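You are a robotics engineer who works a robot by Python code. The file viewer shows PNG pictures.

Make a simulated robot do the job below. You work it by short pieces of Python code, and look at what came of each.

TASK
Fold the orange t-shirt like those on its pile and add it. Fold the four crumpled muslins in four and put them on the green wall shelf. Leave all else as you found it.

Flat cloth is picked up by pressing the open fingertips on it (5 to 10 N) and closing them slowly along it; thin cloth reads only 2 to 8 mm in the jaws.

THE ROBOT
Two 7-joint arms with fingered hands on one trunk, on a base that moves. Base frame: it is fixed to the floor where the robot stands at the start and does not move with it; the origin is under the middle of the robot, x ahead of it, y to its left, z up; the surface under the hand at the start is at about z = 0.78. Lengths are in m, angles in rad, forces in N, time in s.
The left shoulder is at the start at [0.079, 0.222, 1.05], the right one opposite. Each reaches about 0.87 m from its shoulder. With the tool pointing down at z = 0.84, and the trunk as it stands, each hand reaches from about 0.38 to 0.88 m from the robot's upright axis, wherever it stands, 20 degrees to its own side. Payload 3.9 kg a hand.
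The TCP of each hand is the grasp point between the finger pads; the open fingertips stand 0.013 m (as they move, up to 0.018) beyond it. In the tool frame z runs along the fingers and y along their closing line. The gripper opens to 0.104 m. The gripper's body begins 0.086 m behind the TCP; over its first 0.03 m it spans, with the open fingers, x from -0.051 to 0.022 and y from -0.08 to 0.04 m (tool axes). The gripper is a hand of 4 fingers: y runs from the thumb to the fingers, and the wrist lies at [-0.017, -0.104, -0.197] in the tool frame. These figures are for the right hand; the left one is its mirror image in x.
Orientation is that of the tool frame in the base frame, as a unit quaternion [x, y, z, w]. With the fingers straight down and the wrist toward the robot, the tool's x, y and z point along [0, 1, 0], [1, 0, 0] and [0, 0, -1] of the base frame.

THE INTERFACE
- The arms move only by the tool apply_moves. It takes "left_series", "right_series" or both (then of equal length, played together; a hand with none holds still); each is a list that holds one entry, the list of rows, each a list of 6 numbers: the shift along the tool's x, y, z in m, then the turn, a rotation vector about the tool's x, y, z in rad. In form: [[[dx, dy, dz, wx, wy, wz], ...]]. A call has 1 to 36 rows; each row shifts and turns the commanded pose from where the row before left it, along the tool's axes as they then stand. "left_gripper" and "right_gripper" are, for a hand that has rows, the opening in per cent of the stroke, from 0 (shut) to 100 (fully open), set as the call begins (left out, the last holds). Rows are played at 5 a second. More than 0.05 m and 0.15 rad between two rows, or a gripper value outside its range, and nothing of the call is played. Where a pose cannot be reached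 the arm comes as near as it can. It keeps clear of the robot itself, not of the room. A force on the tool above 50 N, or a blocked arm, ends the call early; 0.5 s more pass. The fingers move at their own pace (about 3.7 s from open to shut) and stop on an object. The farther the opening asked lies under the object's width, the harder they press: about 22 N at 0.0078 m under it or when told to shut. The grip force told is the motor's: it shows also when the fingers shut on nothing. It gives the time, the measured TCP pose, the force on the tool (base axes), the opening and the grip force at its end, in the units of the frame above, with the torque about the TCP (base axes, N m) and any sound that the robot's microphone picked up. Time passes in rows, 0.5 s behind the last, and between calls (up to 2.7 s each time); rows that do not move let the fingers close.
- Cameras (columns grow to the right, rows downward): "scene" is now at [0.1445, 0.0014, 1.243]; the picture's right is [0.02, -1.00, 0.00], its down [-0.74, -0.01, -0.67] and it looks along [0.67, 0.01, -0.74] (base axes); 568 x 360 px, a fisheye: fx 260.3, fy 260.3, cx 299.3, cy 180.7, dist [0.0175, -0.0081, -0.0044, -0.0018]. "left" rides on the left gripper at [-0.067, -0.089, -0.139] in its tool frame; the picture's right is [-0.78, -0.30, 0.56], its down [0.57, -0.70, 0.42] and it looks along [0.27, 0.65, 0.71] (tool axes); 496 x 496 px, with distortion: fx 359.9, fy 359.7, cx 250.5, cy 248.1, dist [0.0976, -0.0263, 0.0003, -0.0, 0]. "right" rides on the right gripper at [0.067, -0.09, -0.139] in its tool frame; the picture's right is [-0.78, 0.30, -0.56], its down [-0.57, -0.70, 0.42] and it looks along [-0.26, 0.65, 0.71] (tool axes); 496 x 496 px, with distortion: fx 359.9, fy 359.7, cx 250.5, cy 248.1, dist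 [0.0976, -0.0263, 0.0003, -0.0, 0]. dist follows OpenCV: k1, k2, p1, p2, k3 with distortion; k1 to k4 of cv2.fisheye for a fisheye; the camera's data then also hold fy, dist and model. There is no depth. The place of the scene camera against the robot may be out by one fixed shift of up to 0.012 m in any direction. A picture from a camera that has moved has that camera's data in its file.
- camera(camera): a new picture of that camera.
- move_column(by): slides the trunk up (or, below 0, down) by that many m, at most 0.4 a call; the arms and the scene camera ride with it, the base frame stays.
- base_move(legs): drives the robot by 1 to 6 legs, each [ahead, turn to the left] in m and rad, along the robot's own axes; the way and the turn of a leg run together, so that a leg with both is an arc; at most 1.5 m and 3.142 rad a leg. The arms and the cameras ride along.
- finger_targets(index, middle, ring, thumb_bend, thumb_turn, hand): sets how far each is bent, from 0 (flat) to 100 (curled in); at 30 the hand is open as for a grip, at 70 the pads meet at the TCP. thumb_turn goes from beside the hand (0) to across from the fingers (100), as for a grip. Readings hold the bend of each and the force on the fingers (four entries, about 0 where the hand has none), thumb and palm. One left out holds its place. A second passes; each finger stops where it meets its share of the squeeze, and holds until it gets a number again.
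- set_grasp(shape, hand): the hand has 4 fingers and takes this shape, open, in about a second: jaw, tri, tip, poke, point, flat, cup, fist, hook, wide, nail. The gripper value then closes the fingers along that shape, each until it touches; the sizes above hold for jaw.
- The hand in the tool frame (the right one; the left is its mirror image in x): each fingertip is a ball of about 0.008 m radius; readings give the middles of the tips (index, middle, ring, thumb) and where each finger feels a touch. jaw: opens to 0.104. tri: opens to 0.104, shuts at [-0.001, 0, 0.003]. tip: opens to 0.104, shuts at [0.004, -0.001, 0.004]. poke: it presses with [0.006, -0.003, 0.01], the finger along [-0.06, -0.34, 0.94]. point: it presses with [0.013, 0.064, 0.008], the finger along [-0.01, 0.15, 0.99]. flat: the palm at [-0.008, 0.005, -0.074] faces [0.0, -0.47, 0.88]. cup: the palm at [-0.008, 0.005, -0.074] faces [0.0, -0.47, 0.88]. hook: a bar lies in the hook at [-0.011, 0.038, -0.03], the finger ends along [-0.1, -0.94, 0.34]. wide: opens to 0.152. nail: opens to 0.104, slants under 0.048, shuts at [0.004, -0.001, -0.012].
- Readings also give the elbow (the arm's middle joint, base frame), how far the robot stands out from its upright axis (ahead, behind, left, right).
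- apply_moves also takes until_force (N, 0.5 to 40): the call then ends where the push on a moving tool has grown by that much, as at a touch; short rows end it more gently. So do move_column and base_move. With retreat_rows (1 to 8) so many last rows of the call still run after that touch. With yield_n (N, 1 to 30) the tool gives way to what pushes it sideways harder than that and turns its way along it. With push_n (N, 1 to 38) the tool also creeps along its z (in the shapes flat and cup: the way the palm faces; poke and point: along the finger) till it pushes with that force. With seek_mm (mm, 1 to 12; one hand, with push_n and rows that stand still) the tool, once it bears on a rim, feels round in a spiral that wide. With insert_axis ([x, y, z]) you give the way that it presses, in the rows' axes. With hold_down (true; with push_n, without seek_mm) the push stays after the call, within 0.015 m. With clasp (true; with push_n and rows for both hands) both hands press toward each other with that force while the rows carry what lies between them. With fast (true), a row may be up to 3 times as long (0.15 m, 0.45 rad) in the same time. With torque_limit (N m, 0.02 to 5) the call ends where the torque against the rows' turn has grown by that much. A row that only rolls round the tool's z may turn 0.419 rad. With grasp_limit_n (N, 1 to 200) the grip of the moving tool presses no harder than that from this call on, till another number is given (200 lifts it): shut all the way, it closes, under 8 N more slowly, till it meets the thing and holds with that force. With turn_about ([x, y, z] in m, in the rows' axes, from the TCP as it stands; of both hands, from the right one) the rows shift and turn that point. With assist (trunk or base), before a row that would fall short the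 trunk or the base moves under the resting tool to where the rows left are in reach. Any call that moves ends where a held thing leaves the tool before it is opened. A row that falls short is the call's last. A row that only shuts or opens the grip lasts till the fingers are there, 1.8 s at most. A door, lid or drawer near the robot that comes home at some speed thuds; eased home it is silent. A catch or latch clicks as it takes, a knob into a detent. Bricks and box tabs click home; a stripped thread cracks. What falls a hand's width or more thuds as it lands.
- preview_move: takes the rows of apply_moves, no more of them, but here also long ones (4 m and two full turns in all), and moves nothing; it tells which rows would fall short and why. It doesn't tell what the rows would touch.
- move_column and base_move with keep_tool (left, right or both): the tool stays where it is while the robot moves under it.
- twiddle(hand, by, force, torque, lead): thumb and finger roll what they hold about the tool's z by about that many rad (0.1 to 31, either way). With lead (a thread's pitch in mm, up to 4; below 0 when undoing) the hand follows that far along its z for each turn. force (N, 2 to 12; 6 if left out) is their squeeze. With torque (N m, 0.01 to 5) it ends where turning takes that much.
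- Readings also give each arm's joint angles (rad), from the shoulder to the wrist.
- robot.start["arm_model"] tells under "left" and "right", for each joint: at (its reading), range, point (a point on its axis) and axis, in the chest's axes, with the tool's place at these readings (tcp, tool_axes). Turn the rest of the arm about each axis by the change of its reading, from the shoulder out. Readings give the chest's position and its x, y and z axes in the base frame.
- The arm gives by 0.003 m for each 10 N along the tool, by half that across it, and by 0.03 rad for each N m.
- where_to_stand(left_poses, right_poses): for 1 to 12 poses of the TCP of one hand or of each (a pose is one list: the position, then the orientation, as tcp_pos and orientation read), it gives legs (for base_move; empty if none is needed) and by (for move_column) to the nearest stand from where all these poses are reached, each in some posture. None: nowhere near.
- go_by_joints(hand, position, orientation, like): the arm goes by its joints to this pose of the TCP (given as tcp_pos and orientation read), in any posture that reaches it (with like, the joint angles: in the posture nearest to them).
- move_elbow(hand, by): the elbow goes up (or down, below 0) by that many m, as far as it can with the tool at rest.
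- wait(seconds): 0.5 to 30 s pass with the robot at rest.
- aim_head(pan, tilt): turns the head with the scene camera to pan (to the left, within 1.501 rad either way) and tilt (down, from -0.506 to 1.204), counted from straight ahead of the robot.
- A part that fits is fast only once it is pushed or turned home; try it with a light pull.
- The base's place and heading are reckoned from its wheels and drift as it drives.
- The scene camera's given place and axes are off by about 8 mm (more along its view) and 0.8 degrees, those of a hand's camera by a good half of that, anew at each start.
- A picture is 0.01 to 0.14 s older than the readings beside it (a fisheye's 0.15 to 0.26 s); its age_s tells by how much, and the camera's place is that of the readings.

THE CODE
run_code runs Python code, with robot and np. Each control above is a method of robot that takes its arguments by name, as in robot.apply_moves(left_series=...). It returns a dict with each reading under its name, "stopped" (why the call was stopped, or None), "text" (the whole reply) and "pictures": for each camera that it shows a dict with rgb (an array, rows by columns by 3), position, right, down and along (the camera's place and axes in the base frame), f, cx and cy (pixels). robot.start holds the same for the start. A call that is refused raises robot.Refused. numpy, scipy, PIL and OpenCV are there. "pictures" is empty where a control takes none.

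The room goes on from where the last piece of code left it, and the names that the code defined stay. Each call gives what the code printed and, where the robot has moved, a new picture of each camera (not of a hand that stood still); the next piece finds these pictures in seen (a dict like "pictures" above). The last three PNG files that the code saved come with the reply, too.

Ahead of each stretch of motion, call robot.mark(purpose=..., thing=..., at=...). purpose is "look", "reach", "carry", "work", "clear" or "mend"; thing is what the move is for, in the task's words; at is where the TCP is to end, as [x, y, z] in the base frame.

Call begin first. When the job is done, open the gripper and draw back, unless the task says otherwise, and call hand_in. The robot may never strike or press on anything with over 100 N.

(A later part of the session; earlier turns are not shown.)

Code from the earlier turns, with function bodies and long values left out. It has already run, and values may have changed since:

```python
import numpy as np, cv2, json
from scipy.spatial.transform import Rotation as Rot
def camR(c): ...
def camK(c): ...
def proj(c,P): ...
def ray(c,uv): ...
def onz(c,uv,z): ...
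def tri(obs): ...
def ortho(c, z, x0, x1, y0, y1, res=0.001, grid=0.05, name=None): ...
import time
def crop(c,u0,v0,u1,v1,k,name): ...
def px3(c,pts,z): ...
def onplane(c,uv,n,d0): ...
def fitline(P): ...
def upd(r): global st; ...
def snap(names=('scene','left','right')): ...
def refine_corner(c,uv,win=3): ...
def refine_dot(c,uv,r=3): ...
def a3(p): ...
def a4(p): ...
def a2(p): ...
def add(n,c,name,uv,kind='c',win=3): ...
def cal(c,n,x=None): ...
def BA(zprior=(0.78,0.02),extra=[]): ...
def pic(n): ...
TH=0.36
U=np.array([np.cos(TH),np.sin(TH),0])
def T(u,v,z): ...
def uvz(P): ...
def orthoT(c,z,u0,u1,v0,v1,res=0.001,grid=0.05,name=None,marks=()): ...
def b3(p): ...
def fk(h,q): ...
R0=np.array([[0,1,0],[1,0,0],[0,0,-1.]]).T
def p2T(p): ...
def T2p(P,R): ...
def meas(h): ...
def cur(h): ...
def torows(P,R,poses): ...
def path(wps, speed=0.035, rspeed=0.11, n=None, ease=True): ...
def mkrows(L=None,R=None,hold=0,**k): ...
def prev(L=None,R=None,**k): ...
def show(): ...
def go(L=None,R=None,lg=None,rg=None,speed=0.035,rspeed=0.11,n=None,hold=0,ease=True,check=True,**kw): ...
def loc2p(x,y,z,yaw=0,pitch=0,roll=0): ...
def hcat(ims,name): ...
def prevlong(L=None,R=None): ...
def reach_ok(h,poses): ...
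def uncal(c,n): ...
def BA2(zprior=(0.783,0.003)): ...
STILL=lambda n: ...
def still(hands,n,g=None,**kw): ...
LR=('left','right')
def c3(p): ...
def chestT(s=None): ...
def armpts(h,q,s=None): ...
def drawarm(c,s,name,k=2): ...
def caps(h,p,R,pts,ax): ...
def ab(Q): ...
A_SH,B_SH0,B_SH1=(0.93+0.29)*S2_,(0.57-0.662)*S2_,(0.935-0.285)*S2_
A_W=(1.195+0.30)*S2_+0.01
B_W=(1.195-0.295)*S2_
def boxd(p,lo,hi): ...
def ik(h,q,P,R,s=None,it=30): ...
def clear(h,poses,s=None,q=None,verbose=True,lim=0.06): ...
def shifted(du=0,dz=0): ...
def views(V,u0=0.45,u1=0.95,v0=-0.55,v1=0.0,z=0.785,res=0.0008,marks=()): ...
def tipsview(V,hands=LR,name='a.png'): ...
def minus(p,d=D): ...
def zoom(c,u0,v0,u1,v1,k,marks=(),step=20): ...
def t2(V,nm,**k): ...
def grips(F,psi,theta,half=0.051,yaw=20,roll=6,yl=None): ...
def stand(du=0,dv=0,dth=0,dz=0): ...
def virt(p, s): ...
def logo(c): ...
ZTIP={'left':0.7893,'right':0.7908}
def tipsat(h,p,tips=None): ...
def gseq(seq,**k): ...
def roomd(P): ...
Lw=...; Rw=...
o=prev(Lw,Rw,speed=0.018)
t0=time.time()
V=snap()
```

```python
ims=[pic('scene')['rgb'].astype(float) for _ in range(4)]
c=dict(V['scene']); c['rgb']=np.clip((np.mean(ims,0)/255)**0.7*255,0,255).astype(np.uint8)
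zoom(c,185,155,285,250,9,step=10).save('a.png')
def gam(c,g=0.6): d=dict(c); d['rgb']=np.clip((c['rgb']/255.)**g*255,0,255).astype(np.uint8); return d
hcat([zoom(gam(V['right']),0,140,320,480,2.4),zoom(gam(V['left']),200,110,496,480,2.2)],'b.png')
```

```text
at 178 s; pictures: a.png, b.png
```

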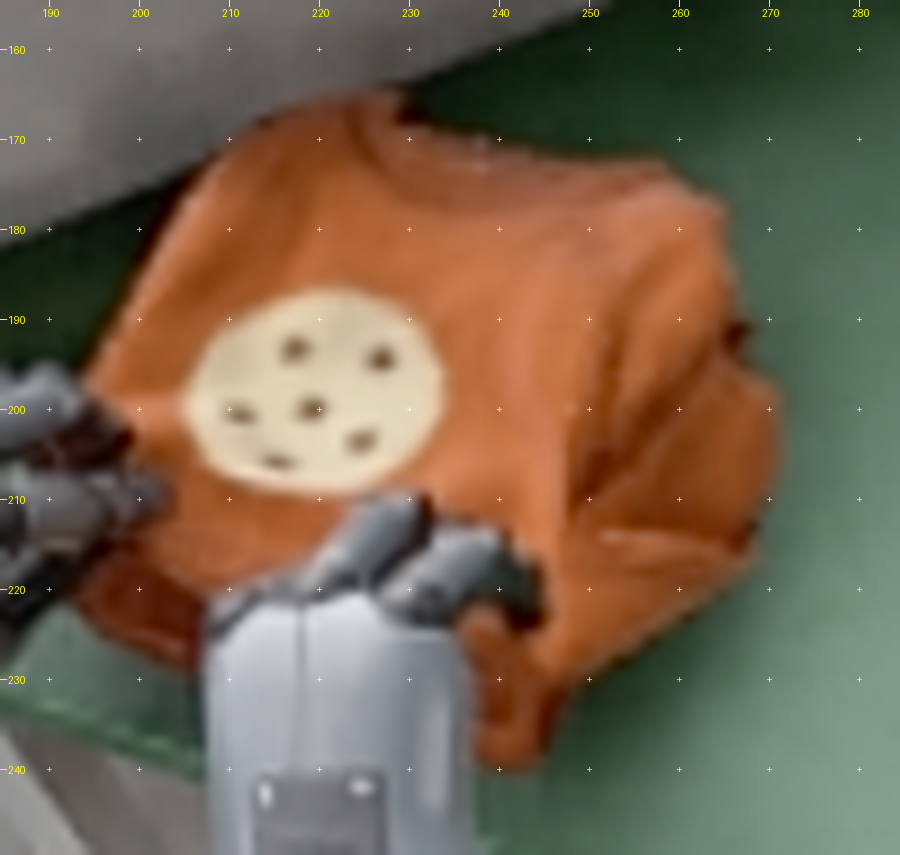

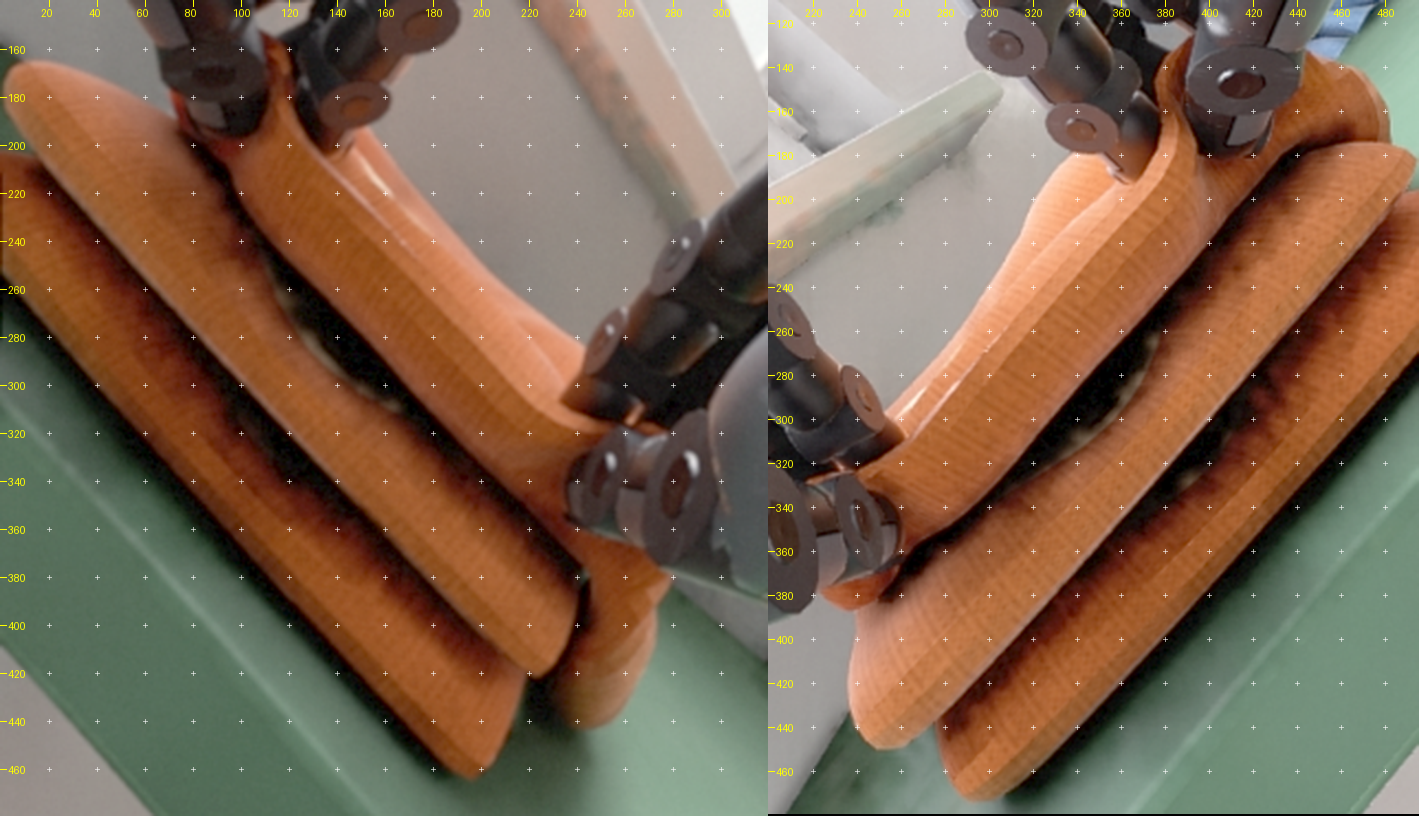

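```python
def grips(F,psi,theta,phi=0,half=0.051,yaw=20,roll=6):
    Rp=Rot.from_euler('ZXY',[np.radians(psi)+TH,np.radians(phi),-np.radians(theta)]).as_matrix(); out={}
    for h,sg in(('left',1),('right',-1)):
        R=Rp@Rot.from_euler('ZX',[np.radians(-sg*yaw),np.radians(-sg*roll)]).as_matrix()@R0
        out[h]=T2p(T(*F)+Rp@np.array([0,sg*half,0]),R)
    return out
for end in [((0.61,-0.08,1.065),0,15,26),((0.62,-0.08,1.065),8,20,26),((0.62,-0.1,1.065),15,15,28)]:
    Lw,Rw=gseq([((0.53,0.106,0.92),1,45,0),((0.60,0.095,1.0),0,35,0),((0.612,0.04,1.05),0,27,6),end],half=0.053)
    o=prev(Lw,Rw,speed=0.025)
    for h in LR: q,c=clear(h,o[h])
    print(Lw[-1],Rw[-1])
```

```text
19 rows: ['every row is in reach']
left ikerr 0.000 {}
right ikerr 0.000 {}
[  0.61    -0.0324   1.0882 -24.5194   3.9373  23.5155] [ 0.61   -0.1276  1.0418 12.4737 21.6248 26.949 ]
19 rows: ['every row is in reach']
left ikerr 0.000 {}
right ikerr 0.000 {}
[  0.6134  -0.0328   1.0882 -18.9161   7.9862  25.4757] [ 0.6266 -0.1272  1.0418 18.6791 26.0273 25.9634]
20 rows: ['every row is in reach']
left ikerr 0.000 {}
right ikerr 0.000 {}
[ 0.6079 -0.0548  1.0899 -9.6313  3.1054 25.3378] [ 0.6321 -0.1452  1.0401 26.69   22.0435 29.0558]
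at 178 s; pictures: scene
```

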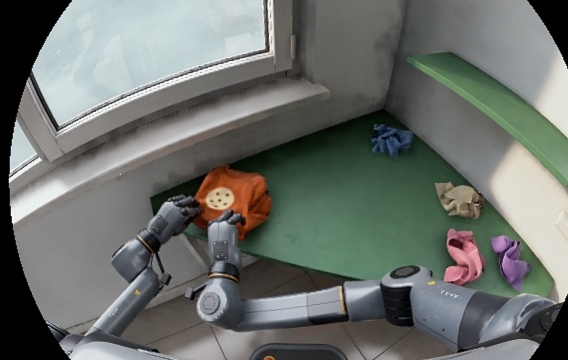

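```python
t0=time.time()
robot.mark(purpose='mend',thing='orange t-shirt',at=list(T(0.61,-0.032,1.088)))
Lw,Rw=gseq([((0.53,0.106,0.92),1,45,0),((0.60,0.095,1.0),0,35,0),((0.612,0.04,1.05),0,27,6),((0.61,-0.08,1.065),0,15,26)],half=0.053)
go(Lw,Rw,speed=0.025); show()
V=snap(); hcat([zoom(gam(V['scene'],0.8),180,80,360,260,4),orthoT(V['scene'],0.822,0.42,0.7,-0.03,0.25,0.0005,0.05)],'a.png'); print(time.time()-t0)
```

```text
left [  0.6096  -0.0312   1.0892 -24.575    4.2287  23.5931] F [0.1, -1.1, -0.7] open 0.0 grip 21.7 ff [0.0, 0.0, 0.0, 0.0, 0.1, 0.1] elb [0.266 0.242 1.243] q [1.381, 1.127, -1.232, 2.258, 0.852, -1.237, 0.754]
right [ 0.6103 -0.1256  1.0432 12.9387 21.637  26.6287] F [-0.3, 1.3, 0.4] open 0.0 grip 22.0 ff [0.0, 0.0, 0.0, 0.0, 0.0, 0.0] elb [ 0.363 -0.528  0.968] q [0.326, 0.559, -0.627, 2.344, 0.058, -1.241, 1.157]
clock 182.6 chest [0.1633, -0.1925, 1.2001] base [0.1626, -0.1904, 0.635]
28.452655792236328
at 183 s; pictures: scene, right, left, a.png
```

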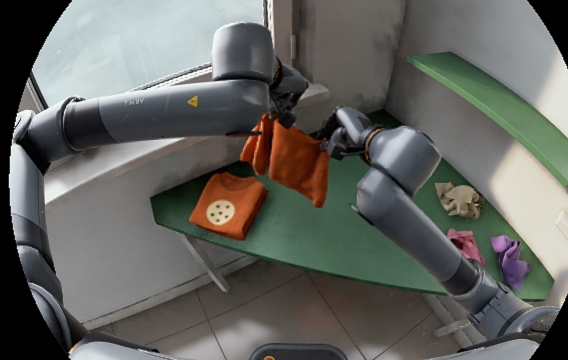

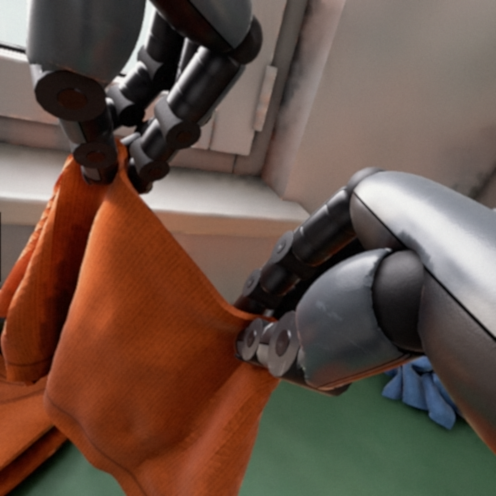

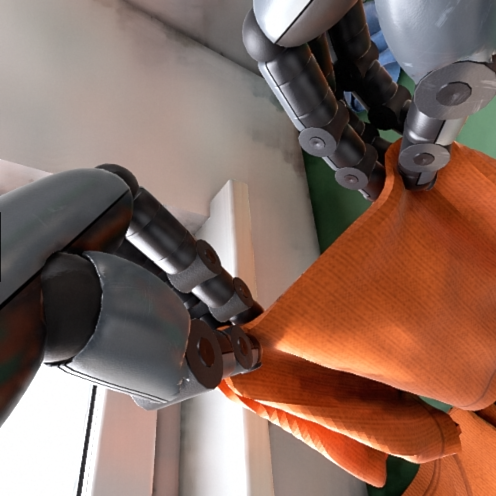

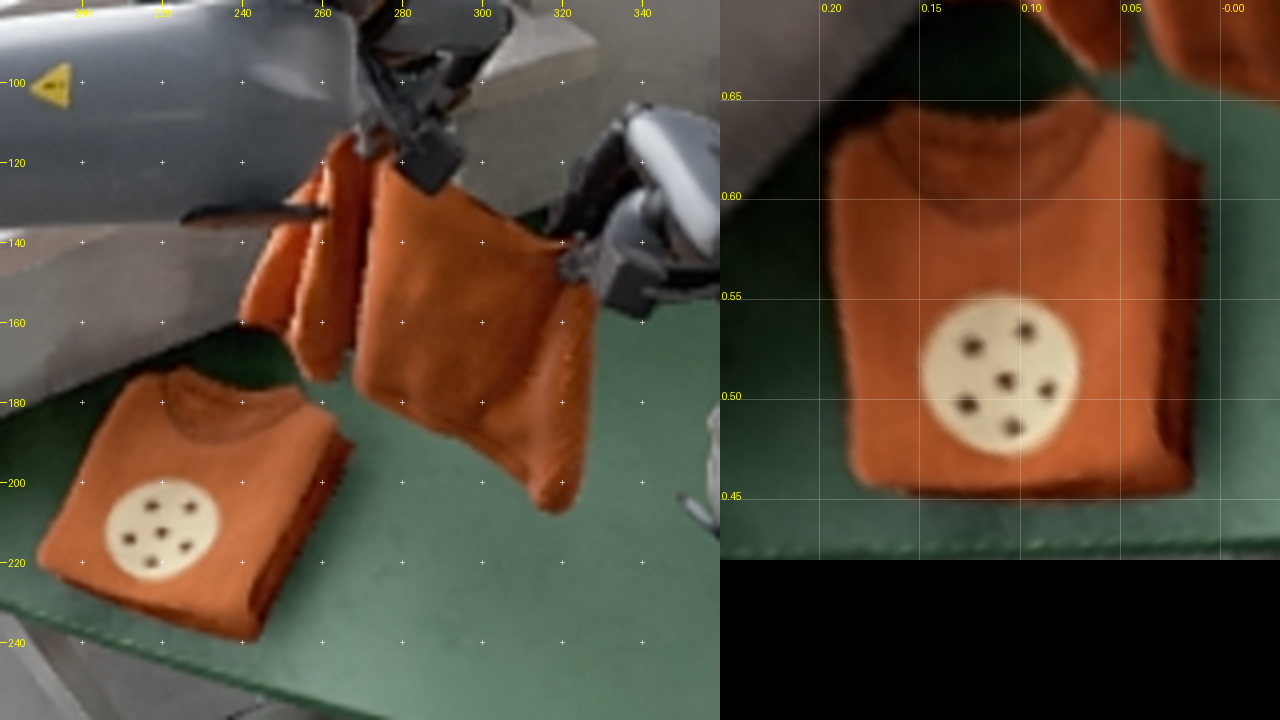

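```python
for psi,v0,u0 in [(0,-0.17,0.55),(10,-0.16,0.55),(15,-0.15,0.54),(15,-0.15,0.52),(10,-0.16,0.53)]:
    d=np.array([np.cos(np.radians(psi)),np.sin(np.radians(psi))])
    f=lambda s,z:(u0+s*d[0],v0+s*d[1],z)
    Lw,Rw=gseq([(f(0.02,1.02),psi,5,6),(f(0.0,0.975),psi,0,0),(f(0.05,0.935),psi,-2,0),(f(0.12,0.875),psi,-5,0),(f(0.195,0.812),psi,-8,0)],half=0.053)
    print(psi,v0,u0,f(0.195,0.812)); o=prev(Lw,Rw,speed=0.02)
```

```text
0 -0.17 0.55 (np.float64(0.7450000000000001), np.float64(-0.17), 0.812)
24 rows: ['every row is in reach']
10 -0.16 0.55 (np.float64(0.7420375118373806), np.float64(-0.12613860535494859), 0.812)
23 rows: ['every row is in reach']
15 -0.15 0.54 (np.float64(0.7283555361263684), np.float64(-0.09953028620500845), 0.812)
23 rows: ['every row is in reach']
15 -0.15 0.52 (np.float64(0.7083555361263684), np.float64(-0.09953028620500845), 0.812)
24 rows: ['every row is in reach']
10 -0.16 0.53 (np.float64(0.7220375118373806), np.float64(-0.12613860535494859), 0.812)
24 rows: ['every row is in reach']
at 184 s; pictures: scene
```

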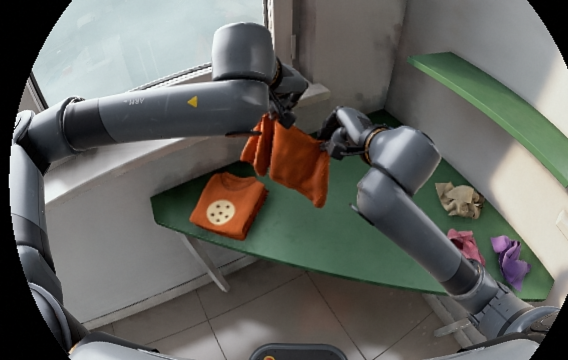

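```python
t0=time.time()
psi,v0,u0=5,-0.18,0.51
d=np.array([np.cos(np.radians(psi)),np.sin(np.radians(psi))]); f=lambda s,z:(u0+s*d[0],v0+s*d[1],z)
Lw,Rw=gseq([(f(0.03,1.02),psi,3,6),(f(0.0,0.975),psi,-2,0),(f(0.05,0.935),psi,-4,0),(f(0.12,0.875),psi,-7,0),(f(0.195,0.812),psi,-10,0)],half=0.053)
o=prev(Lw,Rw,speed=0.02)
for h in LR: q,c=clear(h,o[h])
robot.mark(purpose='mend',thing='orange t-shirt',at=list(p2T(Lw[-1])[0]))
go(Lw,Rw,speed=0.02); show()
Va=snap()
Lw,Rw=gseq([(f(0.205,0.812),psi,-10,0)],half=0.053)
go(Lw,Rw,lg=32,rg=32,n=6,ease=False)
Lw,Rw=gseq([(f(0.21,0.86),psi,-6,0)],half=0.058)
Lw+=[[0.66,-0.05,0.91,-25,0,0],[0.58,-0.01,0.93,-35,0,0]]; Rw+=[[0.67,-0.29,0.90,40,5,0],[0.58,-0.32,0.91,60,10,0]]
o=prev(Lw,Rw)
for h in LR: q,c=clear(h,o[h])
go(Lw,Rw,lg=42,rg=40); show()
V=snap(); views(V,z=0.80,u0=0.45,u1=0.8,v0=-0.34,v1=-0.02,res=0.0005); print(time.time()-t0)
```

```text
25 rows: ['every row is in reach']
left ikerr 0.000 {}
right ikerr 0.000 {}
left [  0.6991  -0.1122   0.8124 -15.4536  -9.2367  -9.6834] F [0.1, -1.1, 0.5] open 0.0 grip 22.7 ff [0.1, 0.0, 0.0, 0.0, 0.1, 0.1] elb [0.35  0.129 1.111] q [1.147, 0.503, -1.395, 1.332, 1.117, -0.798, 0.689]
right [ 0.7083 -0.217   0.812  25.0321 -9.4474  9.4538] F [-0.7, 0.9, 0.0] open 0.0 grip 21.3 ff [0.0, 0.0, 0.0, 0.0, 0.0, 0.0] elb [ 0.355 -0.438  0.945] q [0.365, 0.208, -0.255, 1.595, 0.337, -1.37, 0.284]
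clock 189.0 chest [0.1631, -0.1927, 1.2001] base [0.1626, -0.1904, 0.635]
10 rows: ['every row is in reach']
left ikerr 0.000 {}
right ikerr 0.000 {}
left [  0.5798  -0.011    0.9299 -34.4345  -0.1414  -0.1804] F [-0.1, 0.0, 0.1] open 0.0415 grip 0.1 ff [0.0, 0.0, 0.1, 0.0, 0.1, 0.0] elb [0.225 0.265 1.2  ] q [1.131, 1.222, -1.342, 2.131, 1.141, -0.717, 0.433]
right [ 0.5802 -0.3203  0.9094 59.7196 10.0299 -0.1894] F [0.0, -0.2, -0.1] open 0.0417 grip 0.1 ff [0.0, 0.1, 0.0, 0.0, 0.0, 0.0] elb [ 0.227 -0.565  0.941] q [-0.168, 0.464, 0.014, 2.381, 0.874, -1.37, -0.375]
clock 193.2 chest [0.1631, -0.1927, 1.2001] base [0.1627, -0.1904, 0.635]
40.99433922767639
at 193 s; pictures: scene, right, left, a.png, b.png
```

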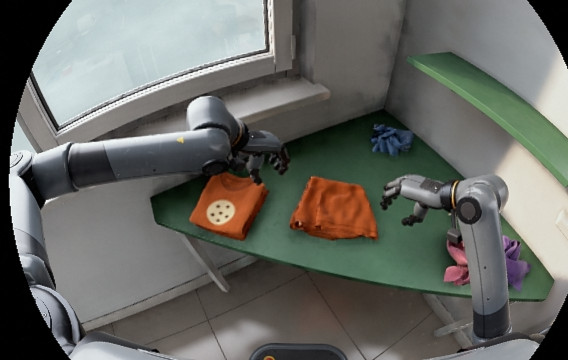

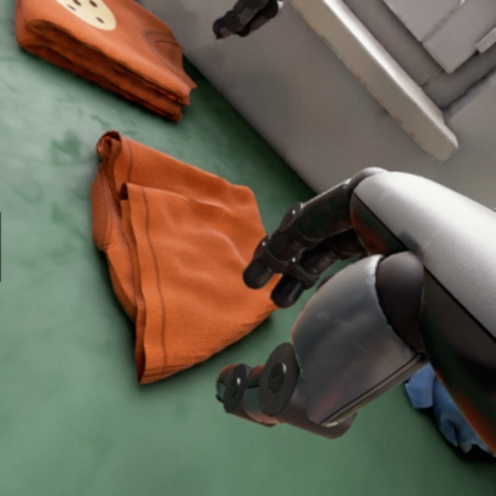

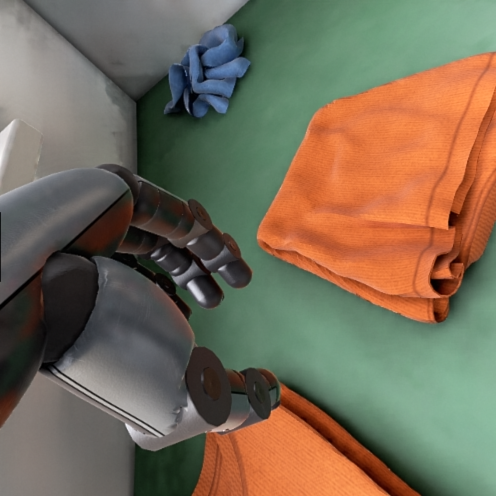

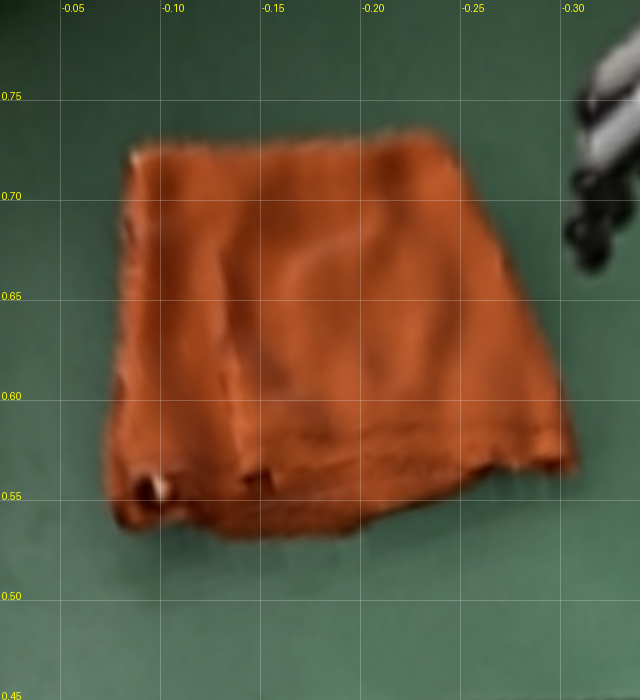

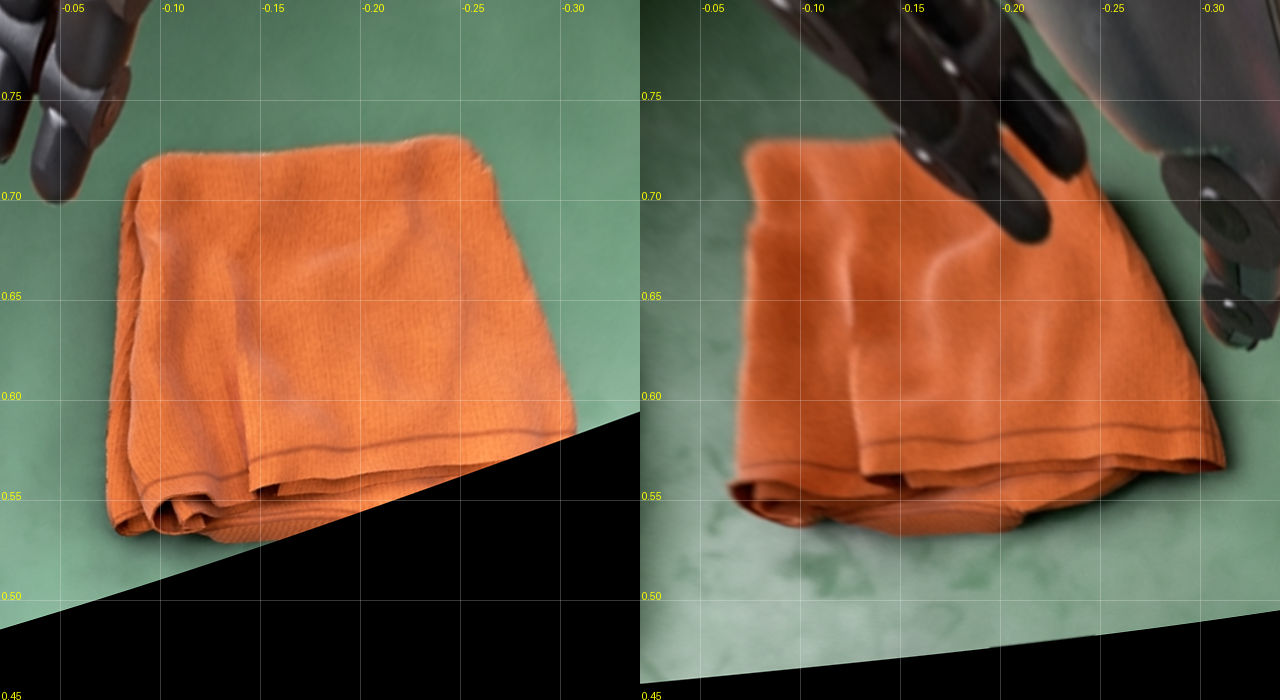

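```python
t0=time.time()
robot.mark(purpose='mend',thing='orange t-shirt',at=list(T(0.584,-0.291,0.795)))
Lw=[[0.585,-0.14,0.91,-55,0,0],[0.584,-0.28,0.85,-70,0,0],[0.584,-0.291,0.804,-70,0,0]]
Rw=[[0.57,-0.42,0.91,55,12,0],[0.56,-0.47,0.90,50,15,0],[0.56,-0.47,0.90,50,15,0]]
o=prev(Lw,Rw,speed=0.03)
for h in LR: q,c=clear(h,o[h])
go(Lw,Rw,lg=27,speed=0.03)
still(['left'],6,push_n=7); show()
Va=snap(); hcat([zoom(Va['left'],100,150,400,480,2),zoom(Va['right'],0,60,300,360,2.2)],'a.png'); print(time.time()-t0)
```

```text
14 rows: ['every row is in reach']
left ikerr 0.000 {}
right ikerr 0.000 {}
left [  0.5824  -0.2911   0.7966 -70.3862   0.0394   0.1076] F [-0.2, 0.7, 6.5] open 0.0299 grip 0.1 ff [0.0, 0.1, 0.0, 0.0, 0.0, 0.0] elb [0.366 0.084 1.103] q [1.185, 0.34, -1.538, 1.538, 1.222, -0.628, -0.021]
right [ 0.5599 -0.4697  0.8999 50.0555 15.1187  0.2423] F [0.4, 0.0, -0.2] open 0.0417 grip 0.0 ff [0.1, 0.0, 0.1, 0.0, 0.0, 0.0] elb [ 0.141 -0.576  0.954] q [-0.438, 0.393, 0.471, 2.372, 1.201, -1.339, -0.653]
clock 197.8 chest [0.1626, -0.1928, 1.1996] base [0.1627, -0.1904, 0.635]
9.251161575317383
at 198 s; pictures: scene, right, left, a.png
```

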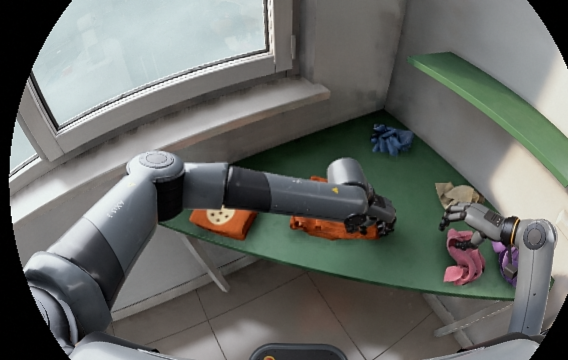

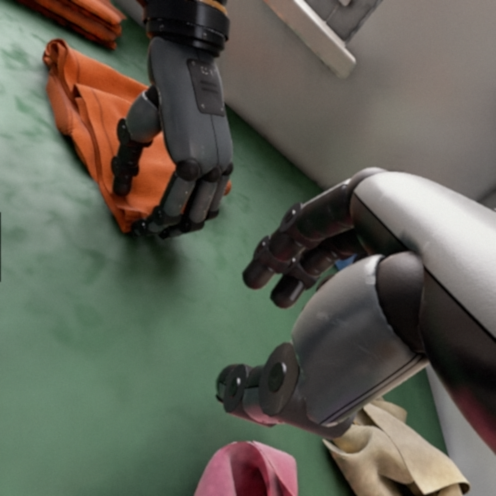

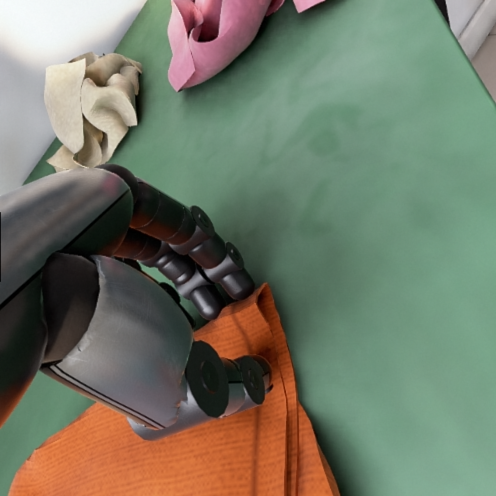

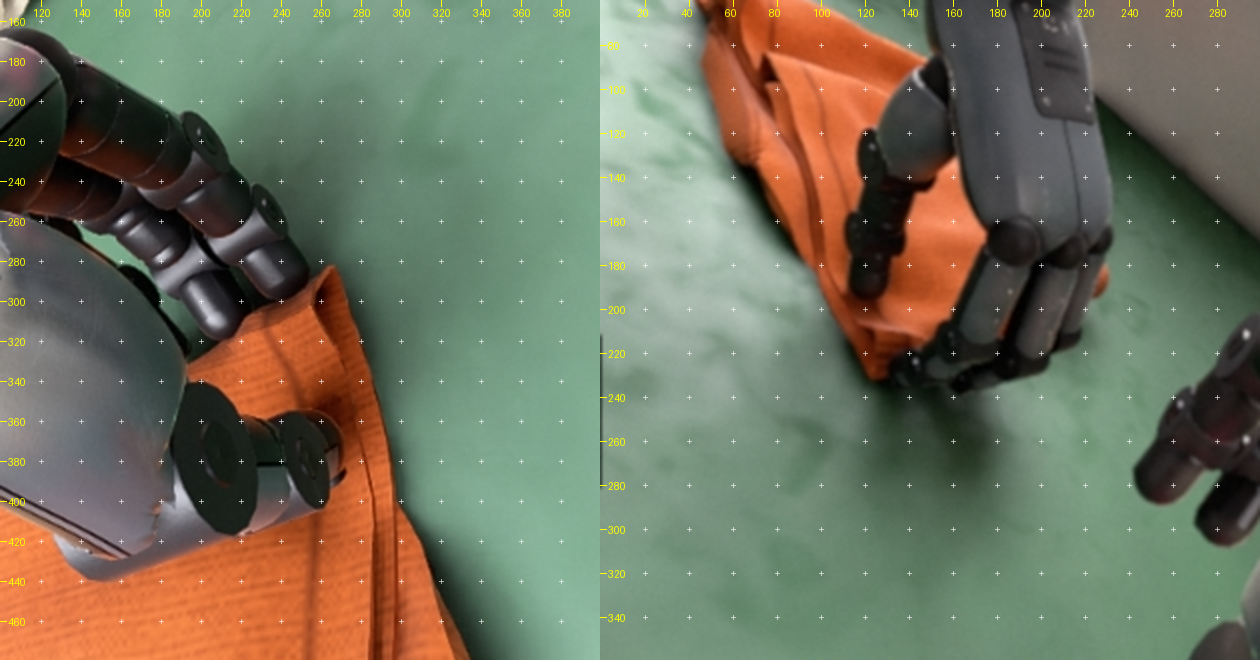

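```python
t0=time.time()
still(['left'],7,g=0,push_n=7)
Lw=[[0.581,-0.283,0.822,-72,10,0],[0.579,-0.262,0.838,-75,25,0]]
go(Lw,None,speed=0.012); show()
V=snap(); hcat([zoom(V['left'],100,150,400,480,2),zoom(V['right'],0,20,300,320,2.2)],'a.png'); print(time.time()-t0)
```

```text
left [  0.5797  -0.2607   0.835  -74.8455  25.0218   0.056 ] F [0.3, 0.2, 0.3] open 0.0 grip 22.1 ff [0.0, 0.0, 0.0, 0.0, 0.1, 0.0] elb [0.314 0.155 1.075] q [0.97, 0.581, -1.311, 1.689, 1.742, -0.422, -0.749]
right [ 0.5604 -0.4697  0.9    50.0432 14.9876  0.3385] F [0.3, -0.4, 0.1] open 0.0417 grip 0.0 ff [0.1, 0.0, 0.0, 0.1, 0.0, 0.1] elb [ 0.141 -0.576  0.954] q [-0.438, 0.393, 0.473, 2.374, 1.201, -1.34, -0.651]
clock 202.9 chest [0.1632, -0.1925, 1.1994] base [0.1627, -0.1904, 0.635]
19.488182544708252
at 203 s; pictures: scene, left, a.png
```

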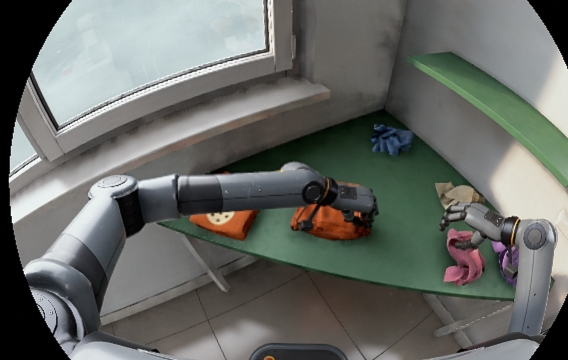

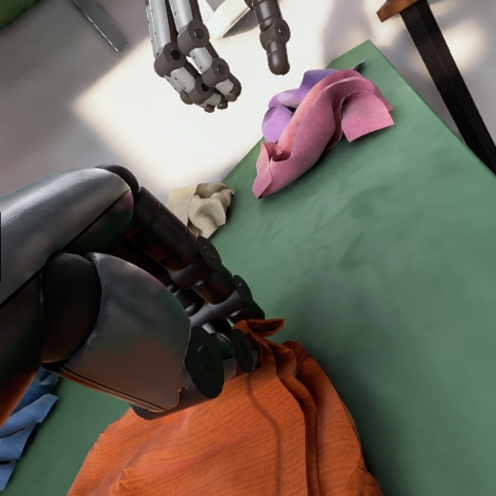

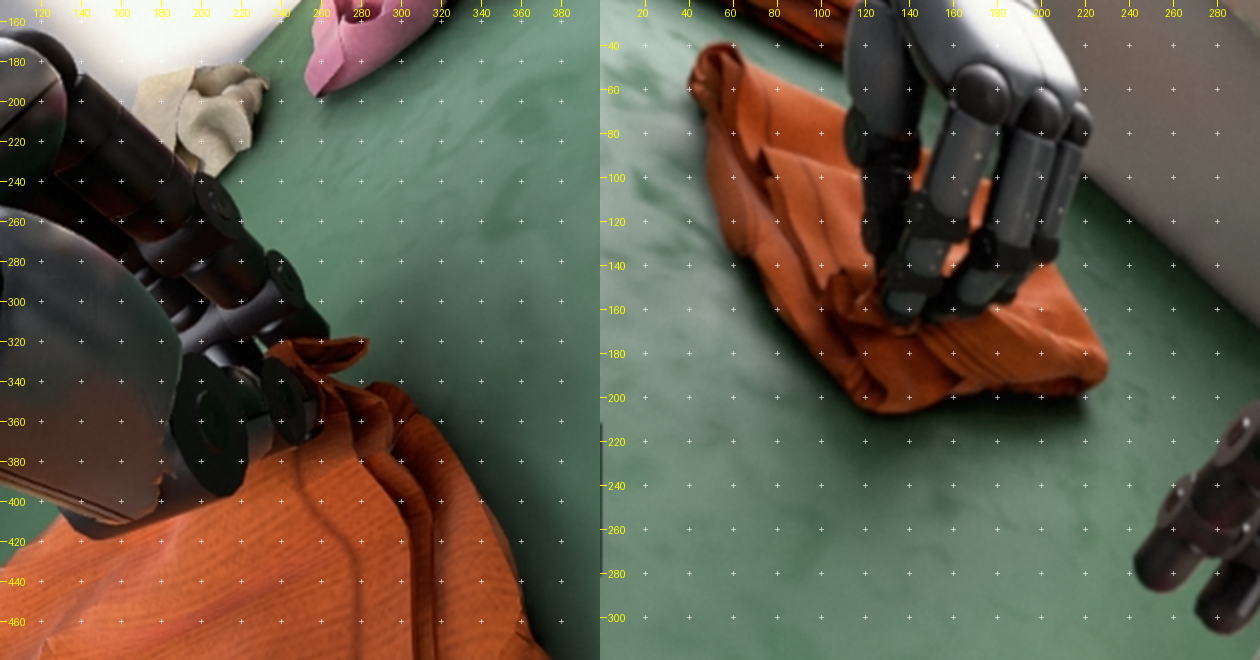

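```python
t0=time.time()
Lw=[[0.577,-0.24,0.832,-78,35,0],[0.576,-0.222,0.82,-80,42,0]]
go(Lw,None,speed=0.012); show()
Va=snap()
go([[0.576,-0.212,0.824,-80,40,0]],None,lg=22,n=4,ease=False)
go([[0.575,-0.185,0.84,-80,32,0],[0.57,-0.12,0.90,-55,10,0],[0.56,-0.04,0.93,-35,0,0]],None,lg=30,speed=0.03)
V=snap(); views(V,z=0.80,u0=0.45,u1=0.8,v0=-0.34,v1=-0.02,res=0.0005); hcat([zoom(Va['right'],0,20,260,260,2.6),zoom(V['right'],0,20,260,260,2.6)],'c.png'); print(time.time()-t0)
```

```text
left [  0.5759  -0.2216   0.8196 -79.8997  41.9171  -0.4811] F [0.5, 0.1, 0.7] open 0.0 grip 21.8 ff [0.1, 0.1, 0.0, 0.0, 0.0, 0.0] elb [0.257 0.14  1.   ] q [0.63, 0.483, -0.885, 1.443, 2.161, -0.833, -1.478]
right [ 0.5604 -0.4697  0.8999 50.0432 14.9876  0.3385] F [0.5, 0.0, -0.2] open 0.0417 grip 0.0 ff [0.1, 0.1, 0.0, 0.1, 0.1, 0.0] elb [ 0.141 -0.576  0.954] q [-0.438, 0.393, 0.473, 2.374, 1.201, -1.339, -0.651]
clock 204.6 chest [0.1632, -0.1925, 1.1994] base [0.1627, -0.1904, 0.635]
20.18582510948181
at 209 s; pictures: scene, left, a.png, b.png, c.png
```

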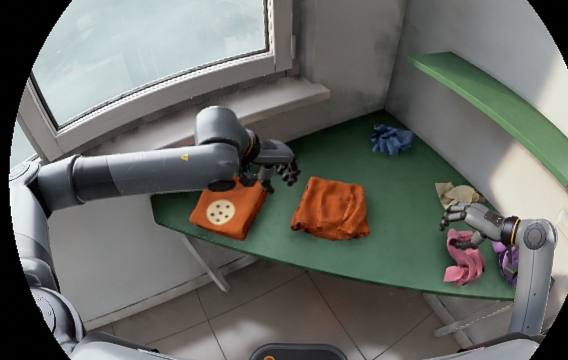

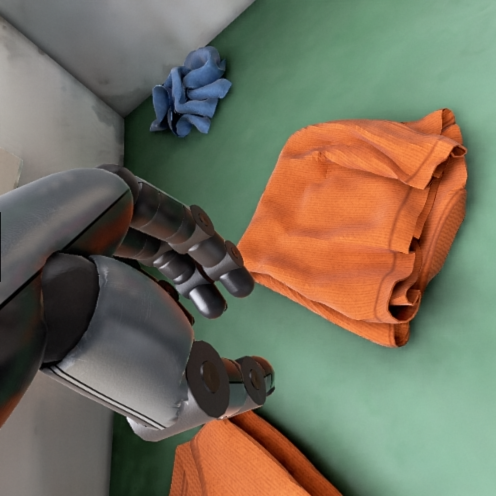

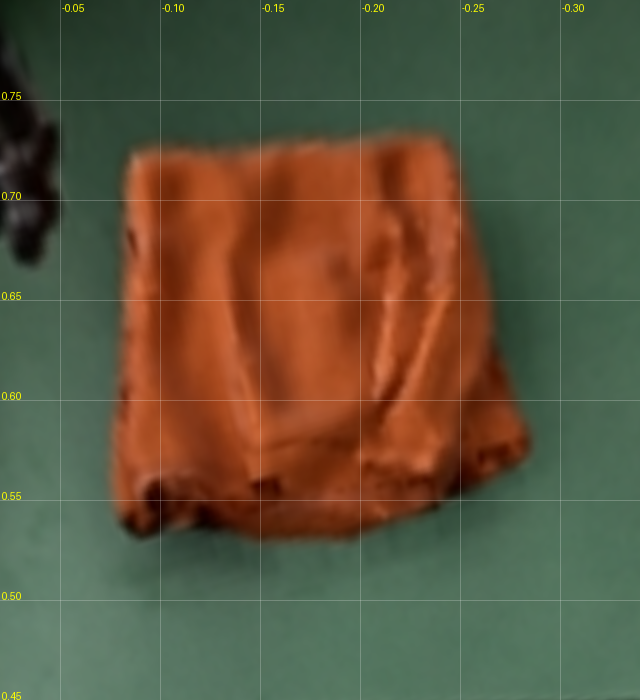

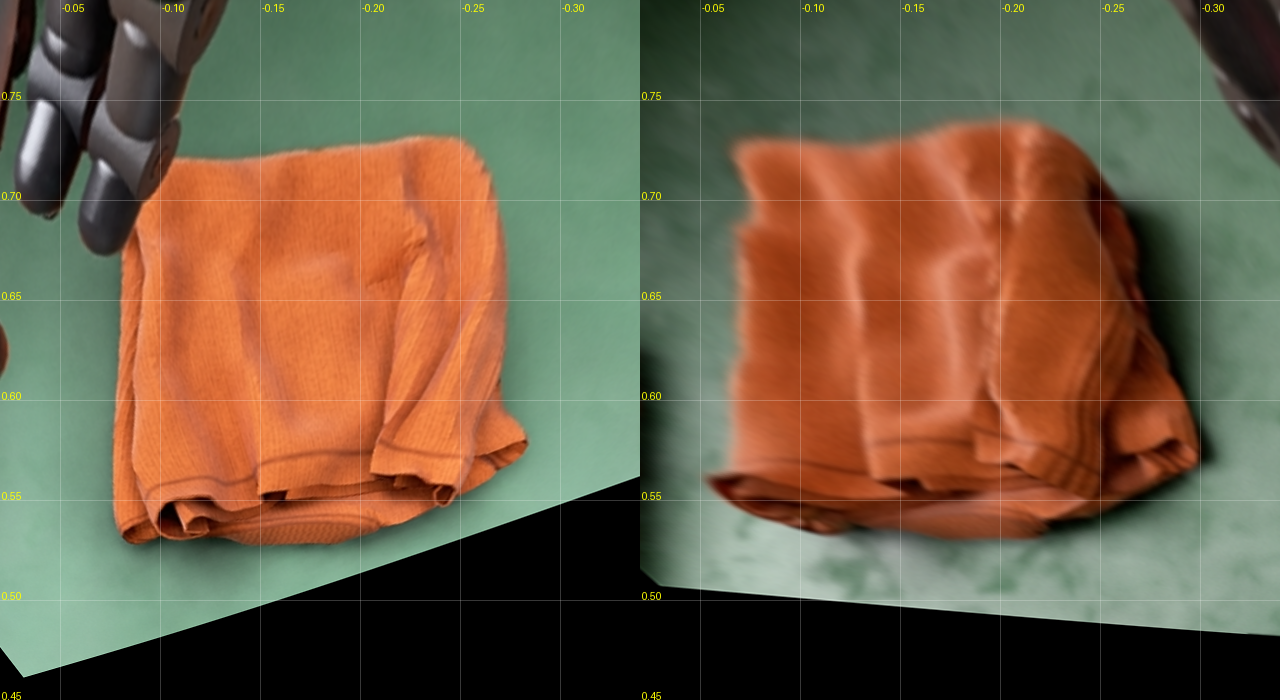

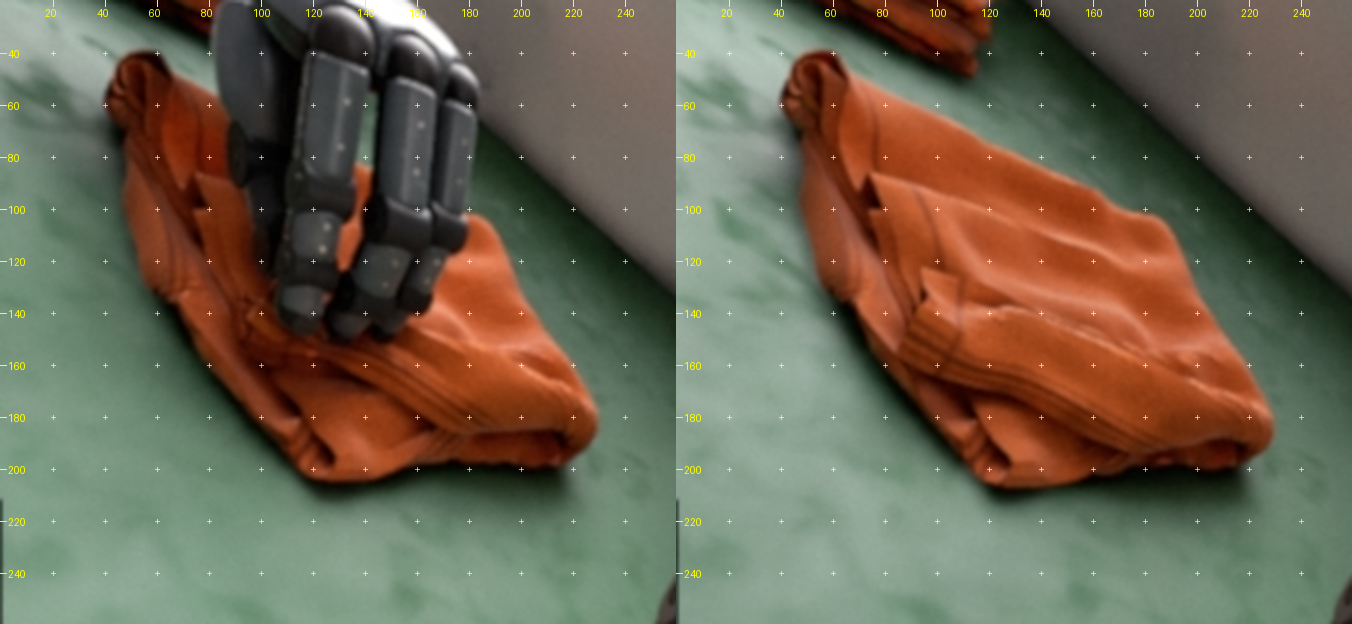

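```python
t0=time.time()
robot.mark(purpose='mend',thing='orange t-shirt',at=list(T(0.585,-0.274,0.797)))
Lw=[[0.58,-0.17,0.90,-58,-4,0],[0.585,-0.28,0.845,-70,-10,0],[0.585,-0.276,0.803,-70,-10,0]]
o=prev(Lw,None,speed=0.03)
go(Lw,None,lg=23,speed=0.03)
p=np.array(Lw[-1]); p[2]+=ZTIP['left']+0.0003-tipsat('left',p)[:,2].min(); print(p,tipsat('left',p))
go([p],None,n=3,ease=False); show()
Va=snap(); hcat([zoom(Va['left'],100,150,400,480,2),zoom(Va['right'],0,20,300,320,2.2)],'a.png'); print(time.time()-t0)
```

```text
12 rows: ['every row is in reach']
[  0.585  -0.276   0.797 -70.    -10.      0.   ] [[ 0.5836 -0.2953  0.7896]
 [ 0.6012 -0.2889  0.7903]
 [ 0.6205 -0.2834  0.7939]
 [ 0.5777 -0.2559  0.7974]]
left [  0.5855  -0.2757   0.7975 -69.7287 -10.0399   0.3176] F [-0.6, -0.2, 1.5] open 0.0218 grip 0.0 ff [1.2, 0.1, 0.0, 0.1, 0.0, 0.1] elb [0.374 0.065 1.108] q [1.22, 0.279, -1.506, 1.471, 1.25, -0.834, -0.024]
right [ 0.5601 -0.4698  0.9    50.0402 15.0996  0.3583] F [0.6, 0.0, 0.1] open 0.0417 grip 0.0 ff [0.1, 0.0, 0.0, 0.1, 0.1, 0.0] elb [ 0.141 -0.576  0.954] q [-0.438, 0.393, 0.473, 2.374, 1.201, -1.34, -0.651]
clock 212.4 chest [0.1629, -0.1926, 1.1991] base [0.1627, -0.1904, 0.635]
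7.917577505111694
at 212 s; pictures: scene, left, a.png
```

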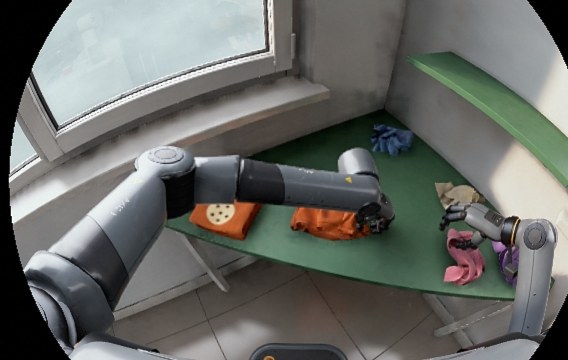

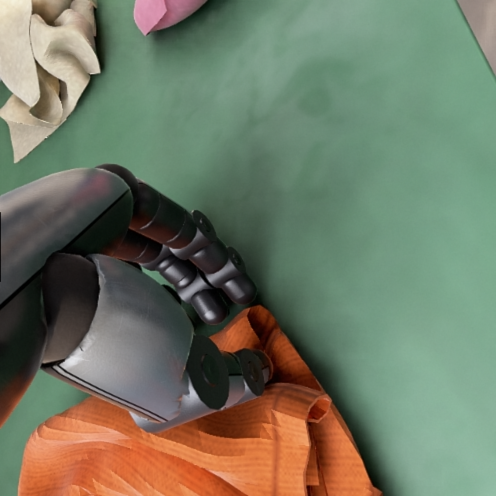

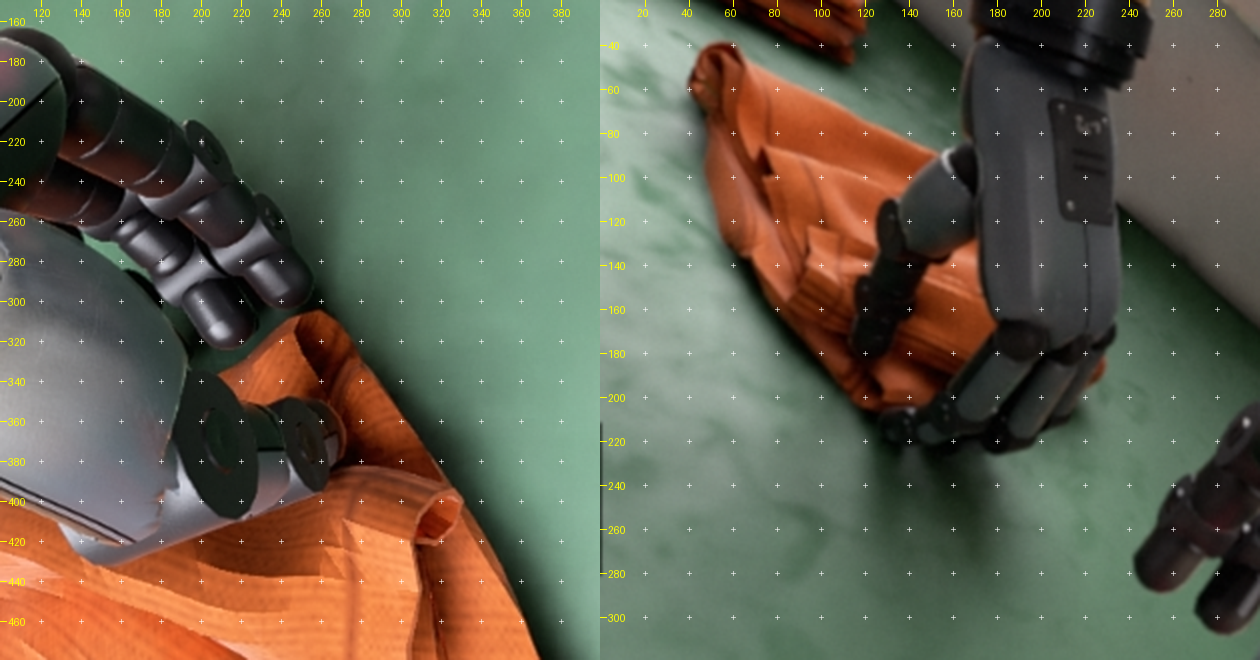

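```python
import inspect
V=snap(['scene','left','right'])
print(type(V), list(V.keys()) if isinstance(V,dict) else None)
show()
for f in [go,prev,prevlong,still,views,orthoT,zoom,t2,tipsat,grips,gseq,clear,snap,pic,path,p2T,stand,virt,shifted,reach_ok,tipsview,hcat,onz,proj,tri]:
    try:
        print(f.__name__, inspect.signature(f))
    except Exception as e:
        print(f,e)
views(V,0.40,0.85,-0.40,0.25,0.79,0.001)
```

```text
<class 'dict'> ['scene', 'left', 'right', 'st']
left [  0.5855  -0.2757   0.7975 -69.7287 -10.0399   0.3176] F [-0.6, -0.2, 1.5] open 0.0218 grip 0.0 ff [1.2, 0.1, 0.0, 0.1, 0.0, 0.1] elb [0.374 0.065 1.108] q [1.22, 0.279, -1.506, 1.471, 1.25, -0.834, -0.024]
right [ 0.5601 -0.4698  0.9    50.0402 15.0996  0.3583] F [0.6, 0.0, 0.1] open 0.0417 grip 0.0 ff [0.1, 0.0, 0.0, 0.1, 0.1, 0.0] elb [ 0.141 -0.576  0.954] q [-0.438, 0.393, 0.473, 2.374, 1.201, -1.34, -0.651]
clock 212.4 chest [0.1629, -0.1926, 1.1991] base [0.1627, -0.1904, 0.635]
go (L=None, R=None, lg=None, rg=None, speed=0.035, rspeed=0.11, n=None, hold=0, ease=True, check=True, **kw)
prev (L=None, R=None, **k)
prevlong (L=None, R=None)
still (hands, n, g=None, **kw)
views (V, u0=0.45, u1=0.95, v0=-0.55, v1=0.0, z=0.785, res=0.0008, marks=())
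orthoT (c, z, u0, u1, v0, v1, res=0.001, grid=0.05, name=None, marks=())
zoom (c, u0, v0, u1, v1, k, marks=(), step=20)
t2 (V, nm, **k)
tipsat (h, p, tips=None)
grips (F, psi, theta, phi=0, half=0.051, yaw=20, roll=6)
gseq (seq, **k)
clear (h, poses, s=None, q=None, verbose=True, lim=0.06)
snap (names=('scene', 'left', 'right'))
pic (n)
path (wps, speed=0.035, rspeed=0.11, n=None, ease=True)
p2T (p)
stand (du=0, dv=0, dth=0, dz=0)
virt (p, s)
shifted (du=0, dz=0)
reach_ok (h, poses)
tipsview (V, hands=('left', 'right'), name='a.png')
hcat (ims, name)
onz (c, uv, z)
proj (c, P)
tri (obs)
at 212 s; pictures: a.png, b.png
```

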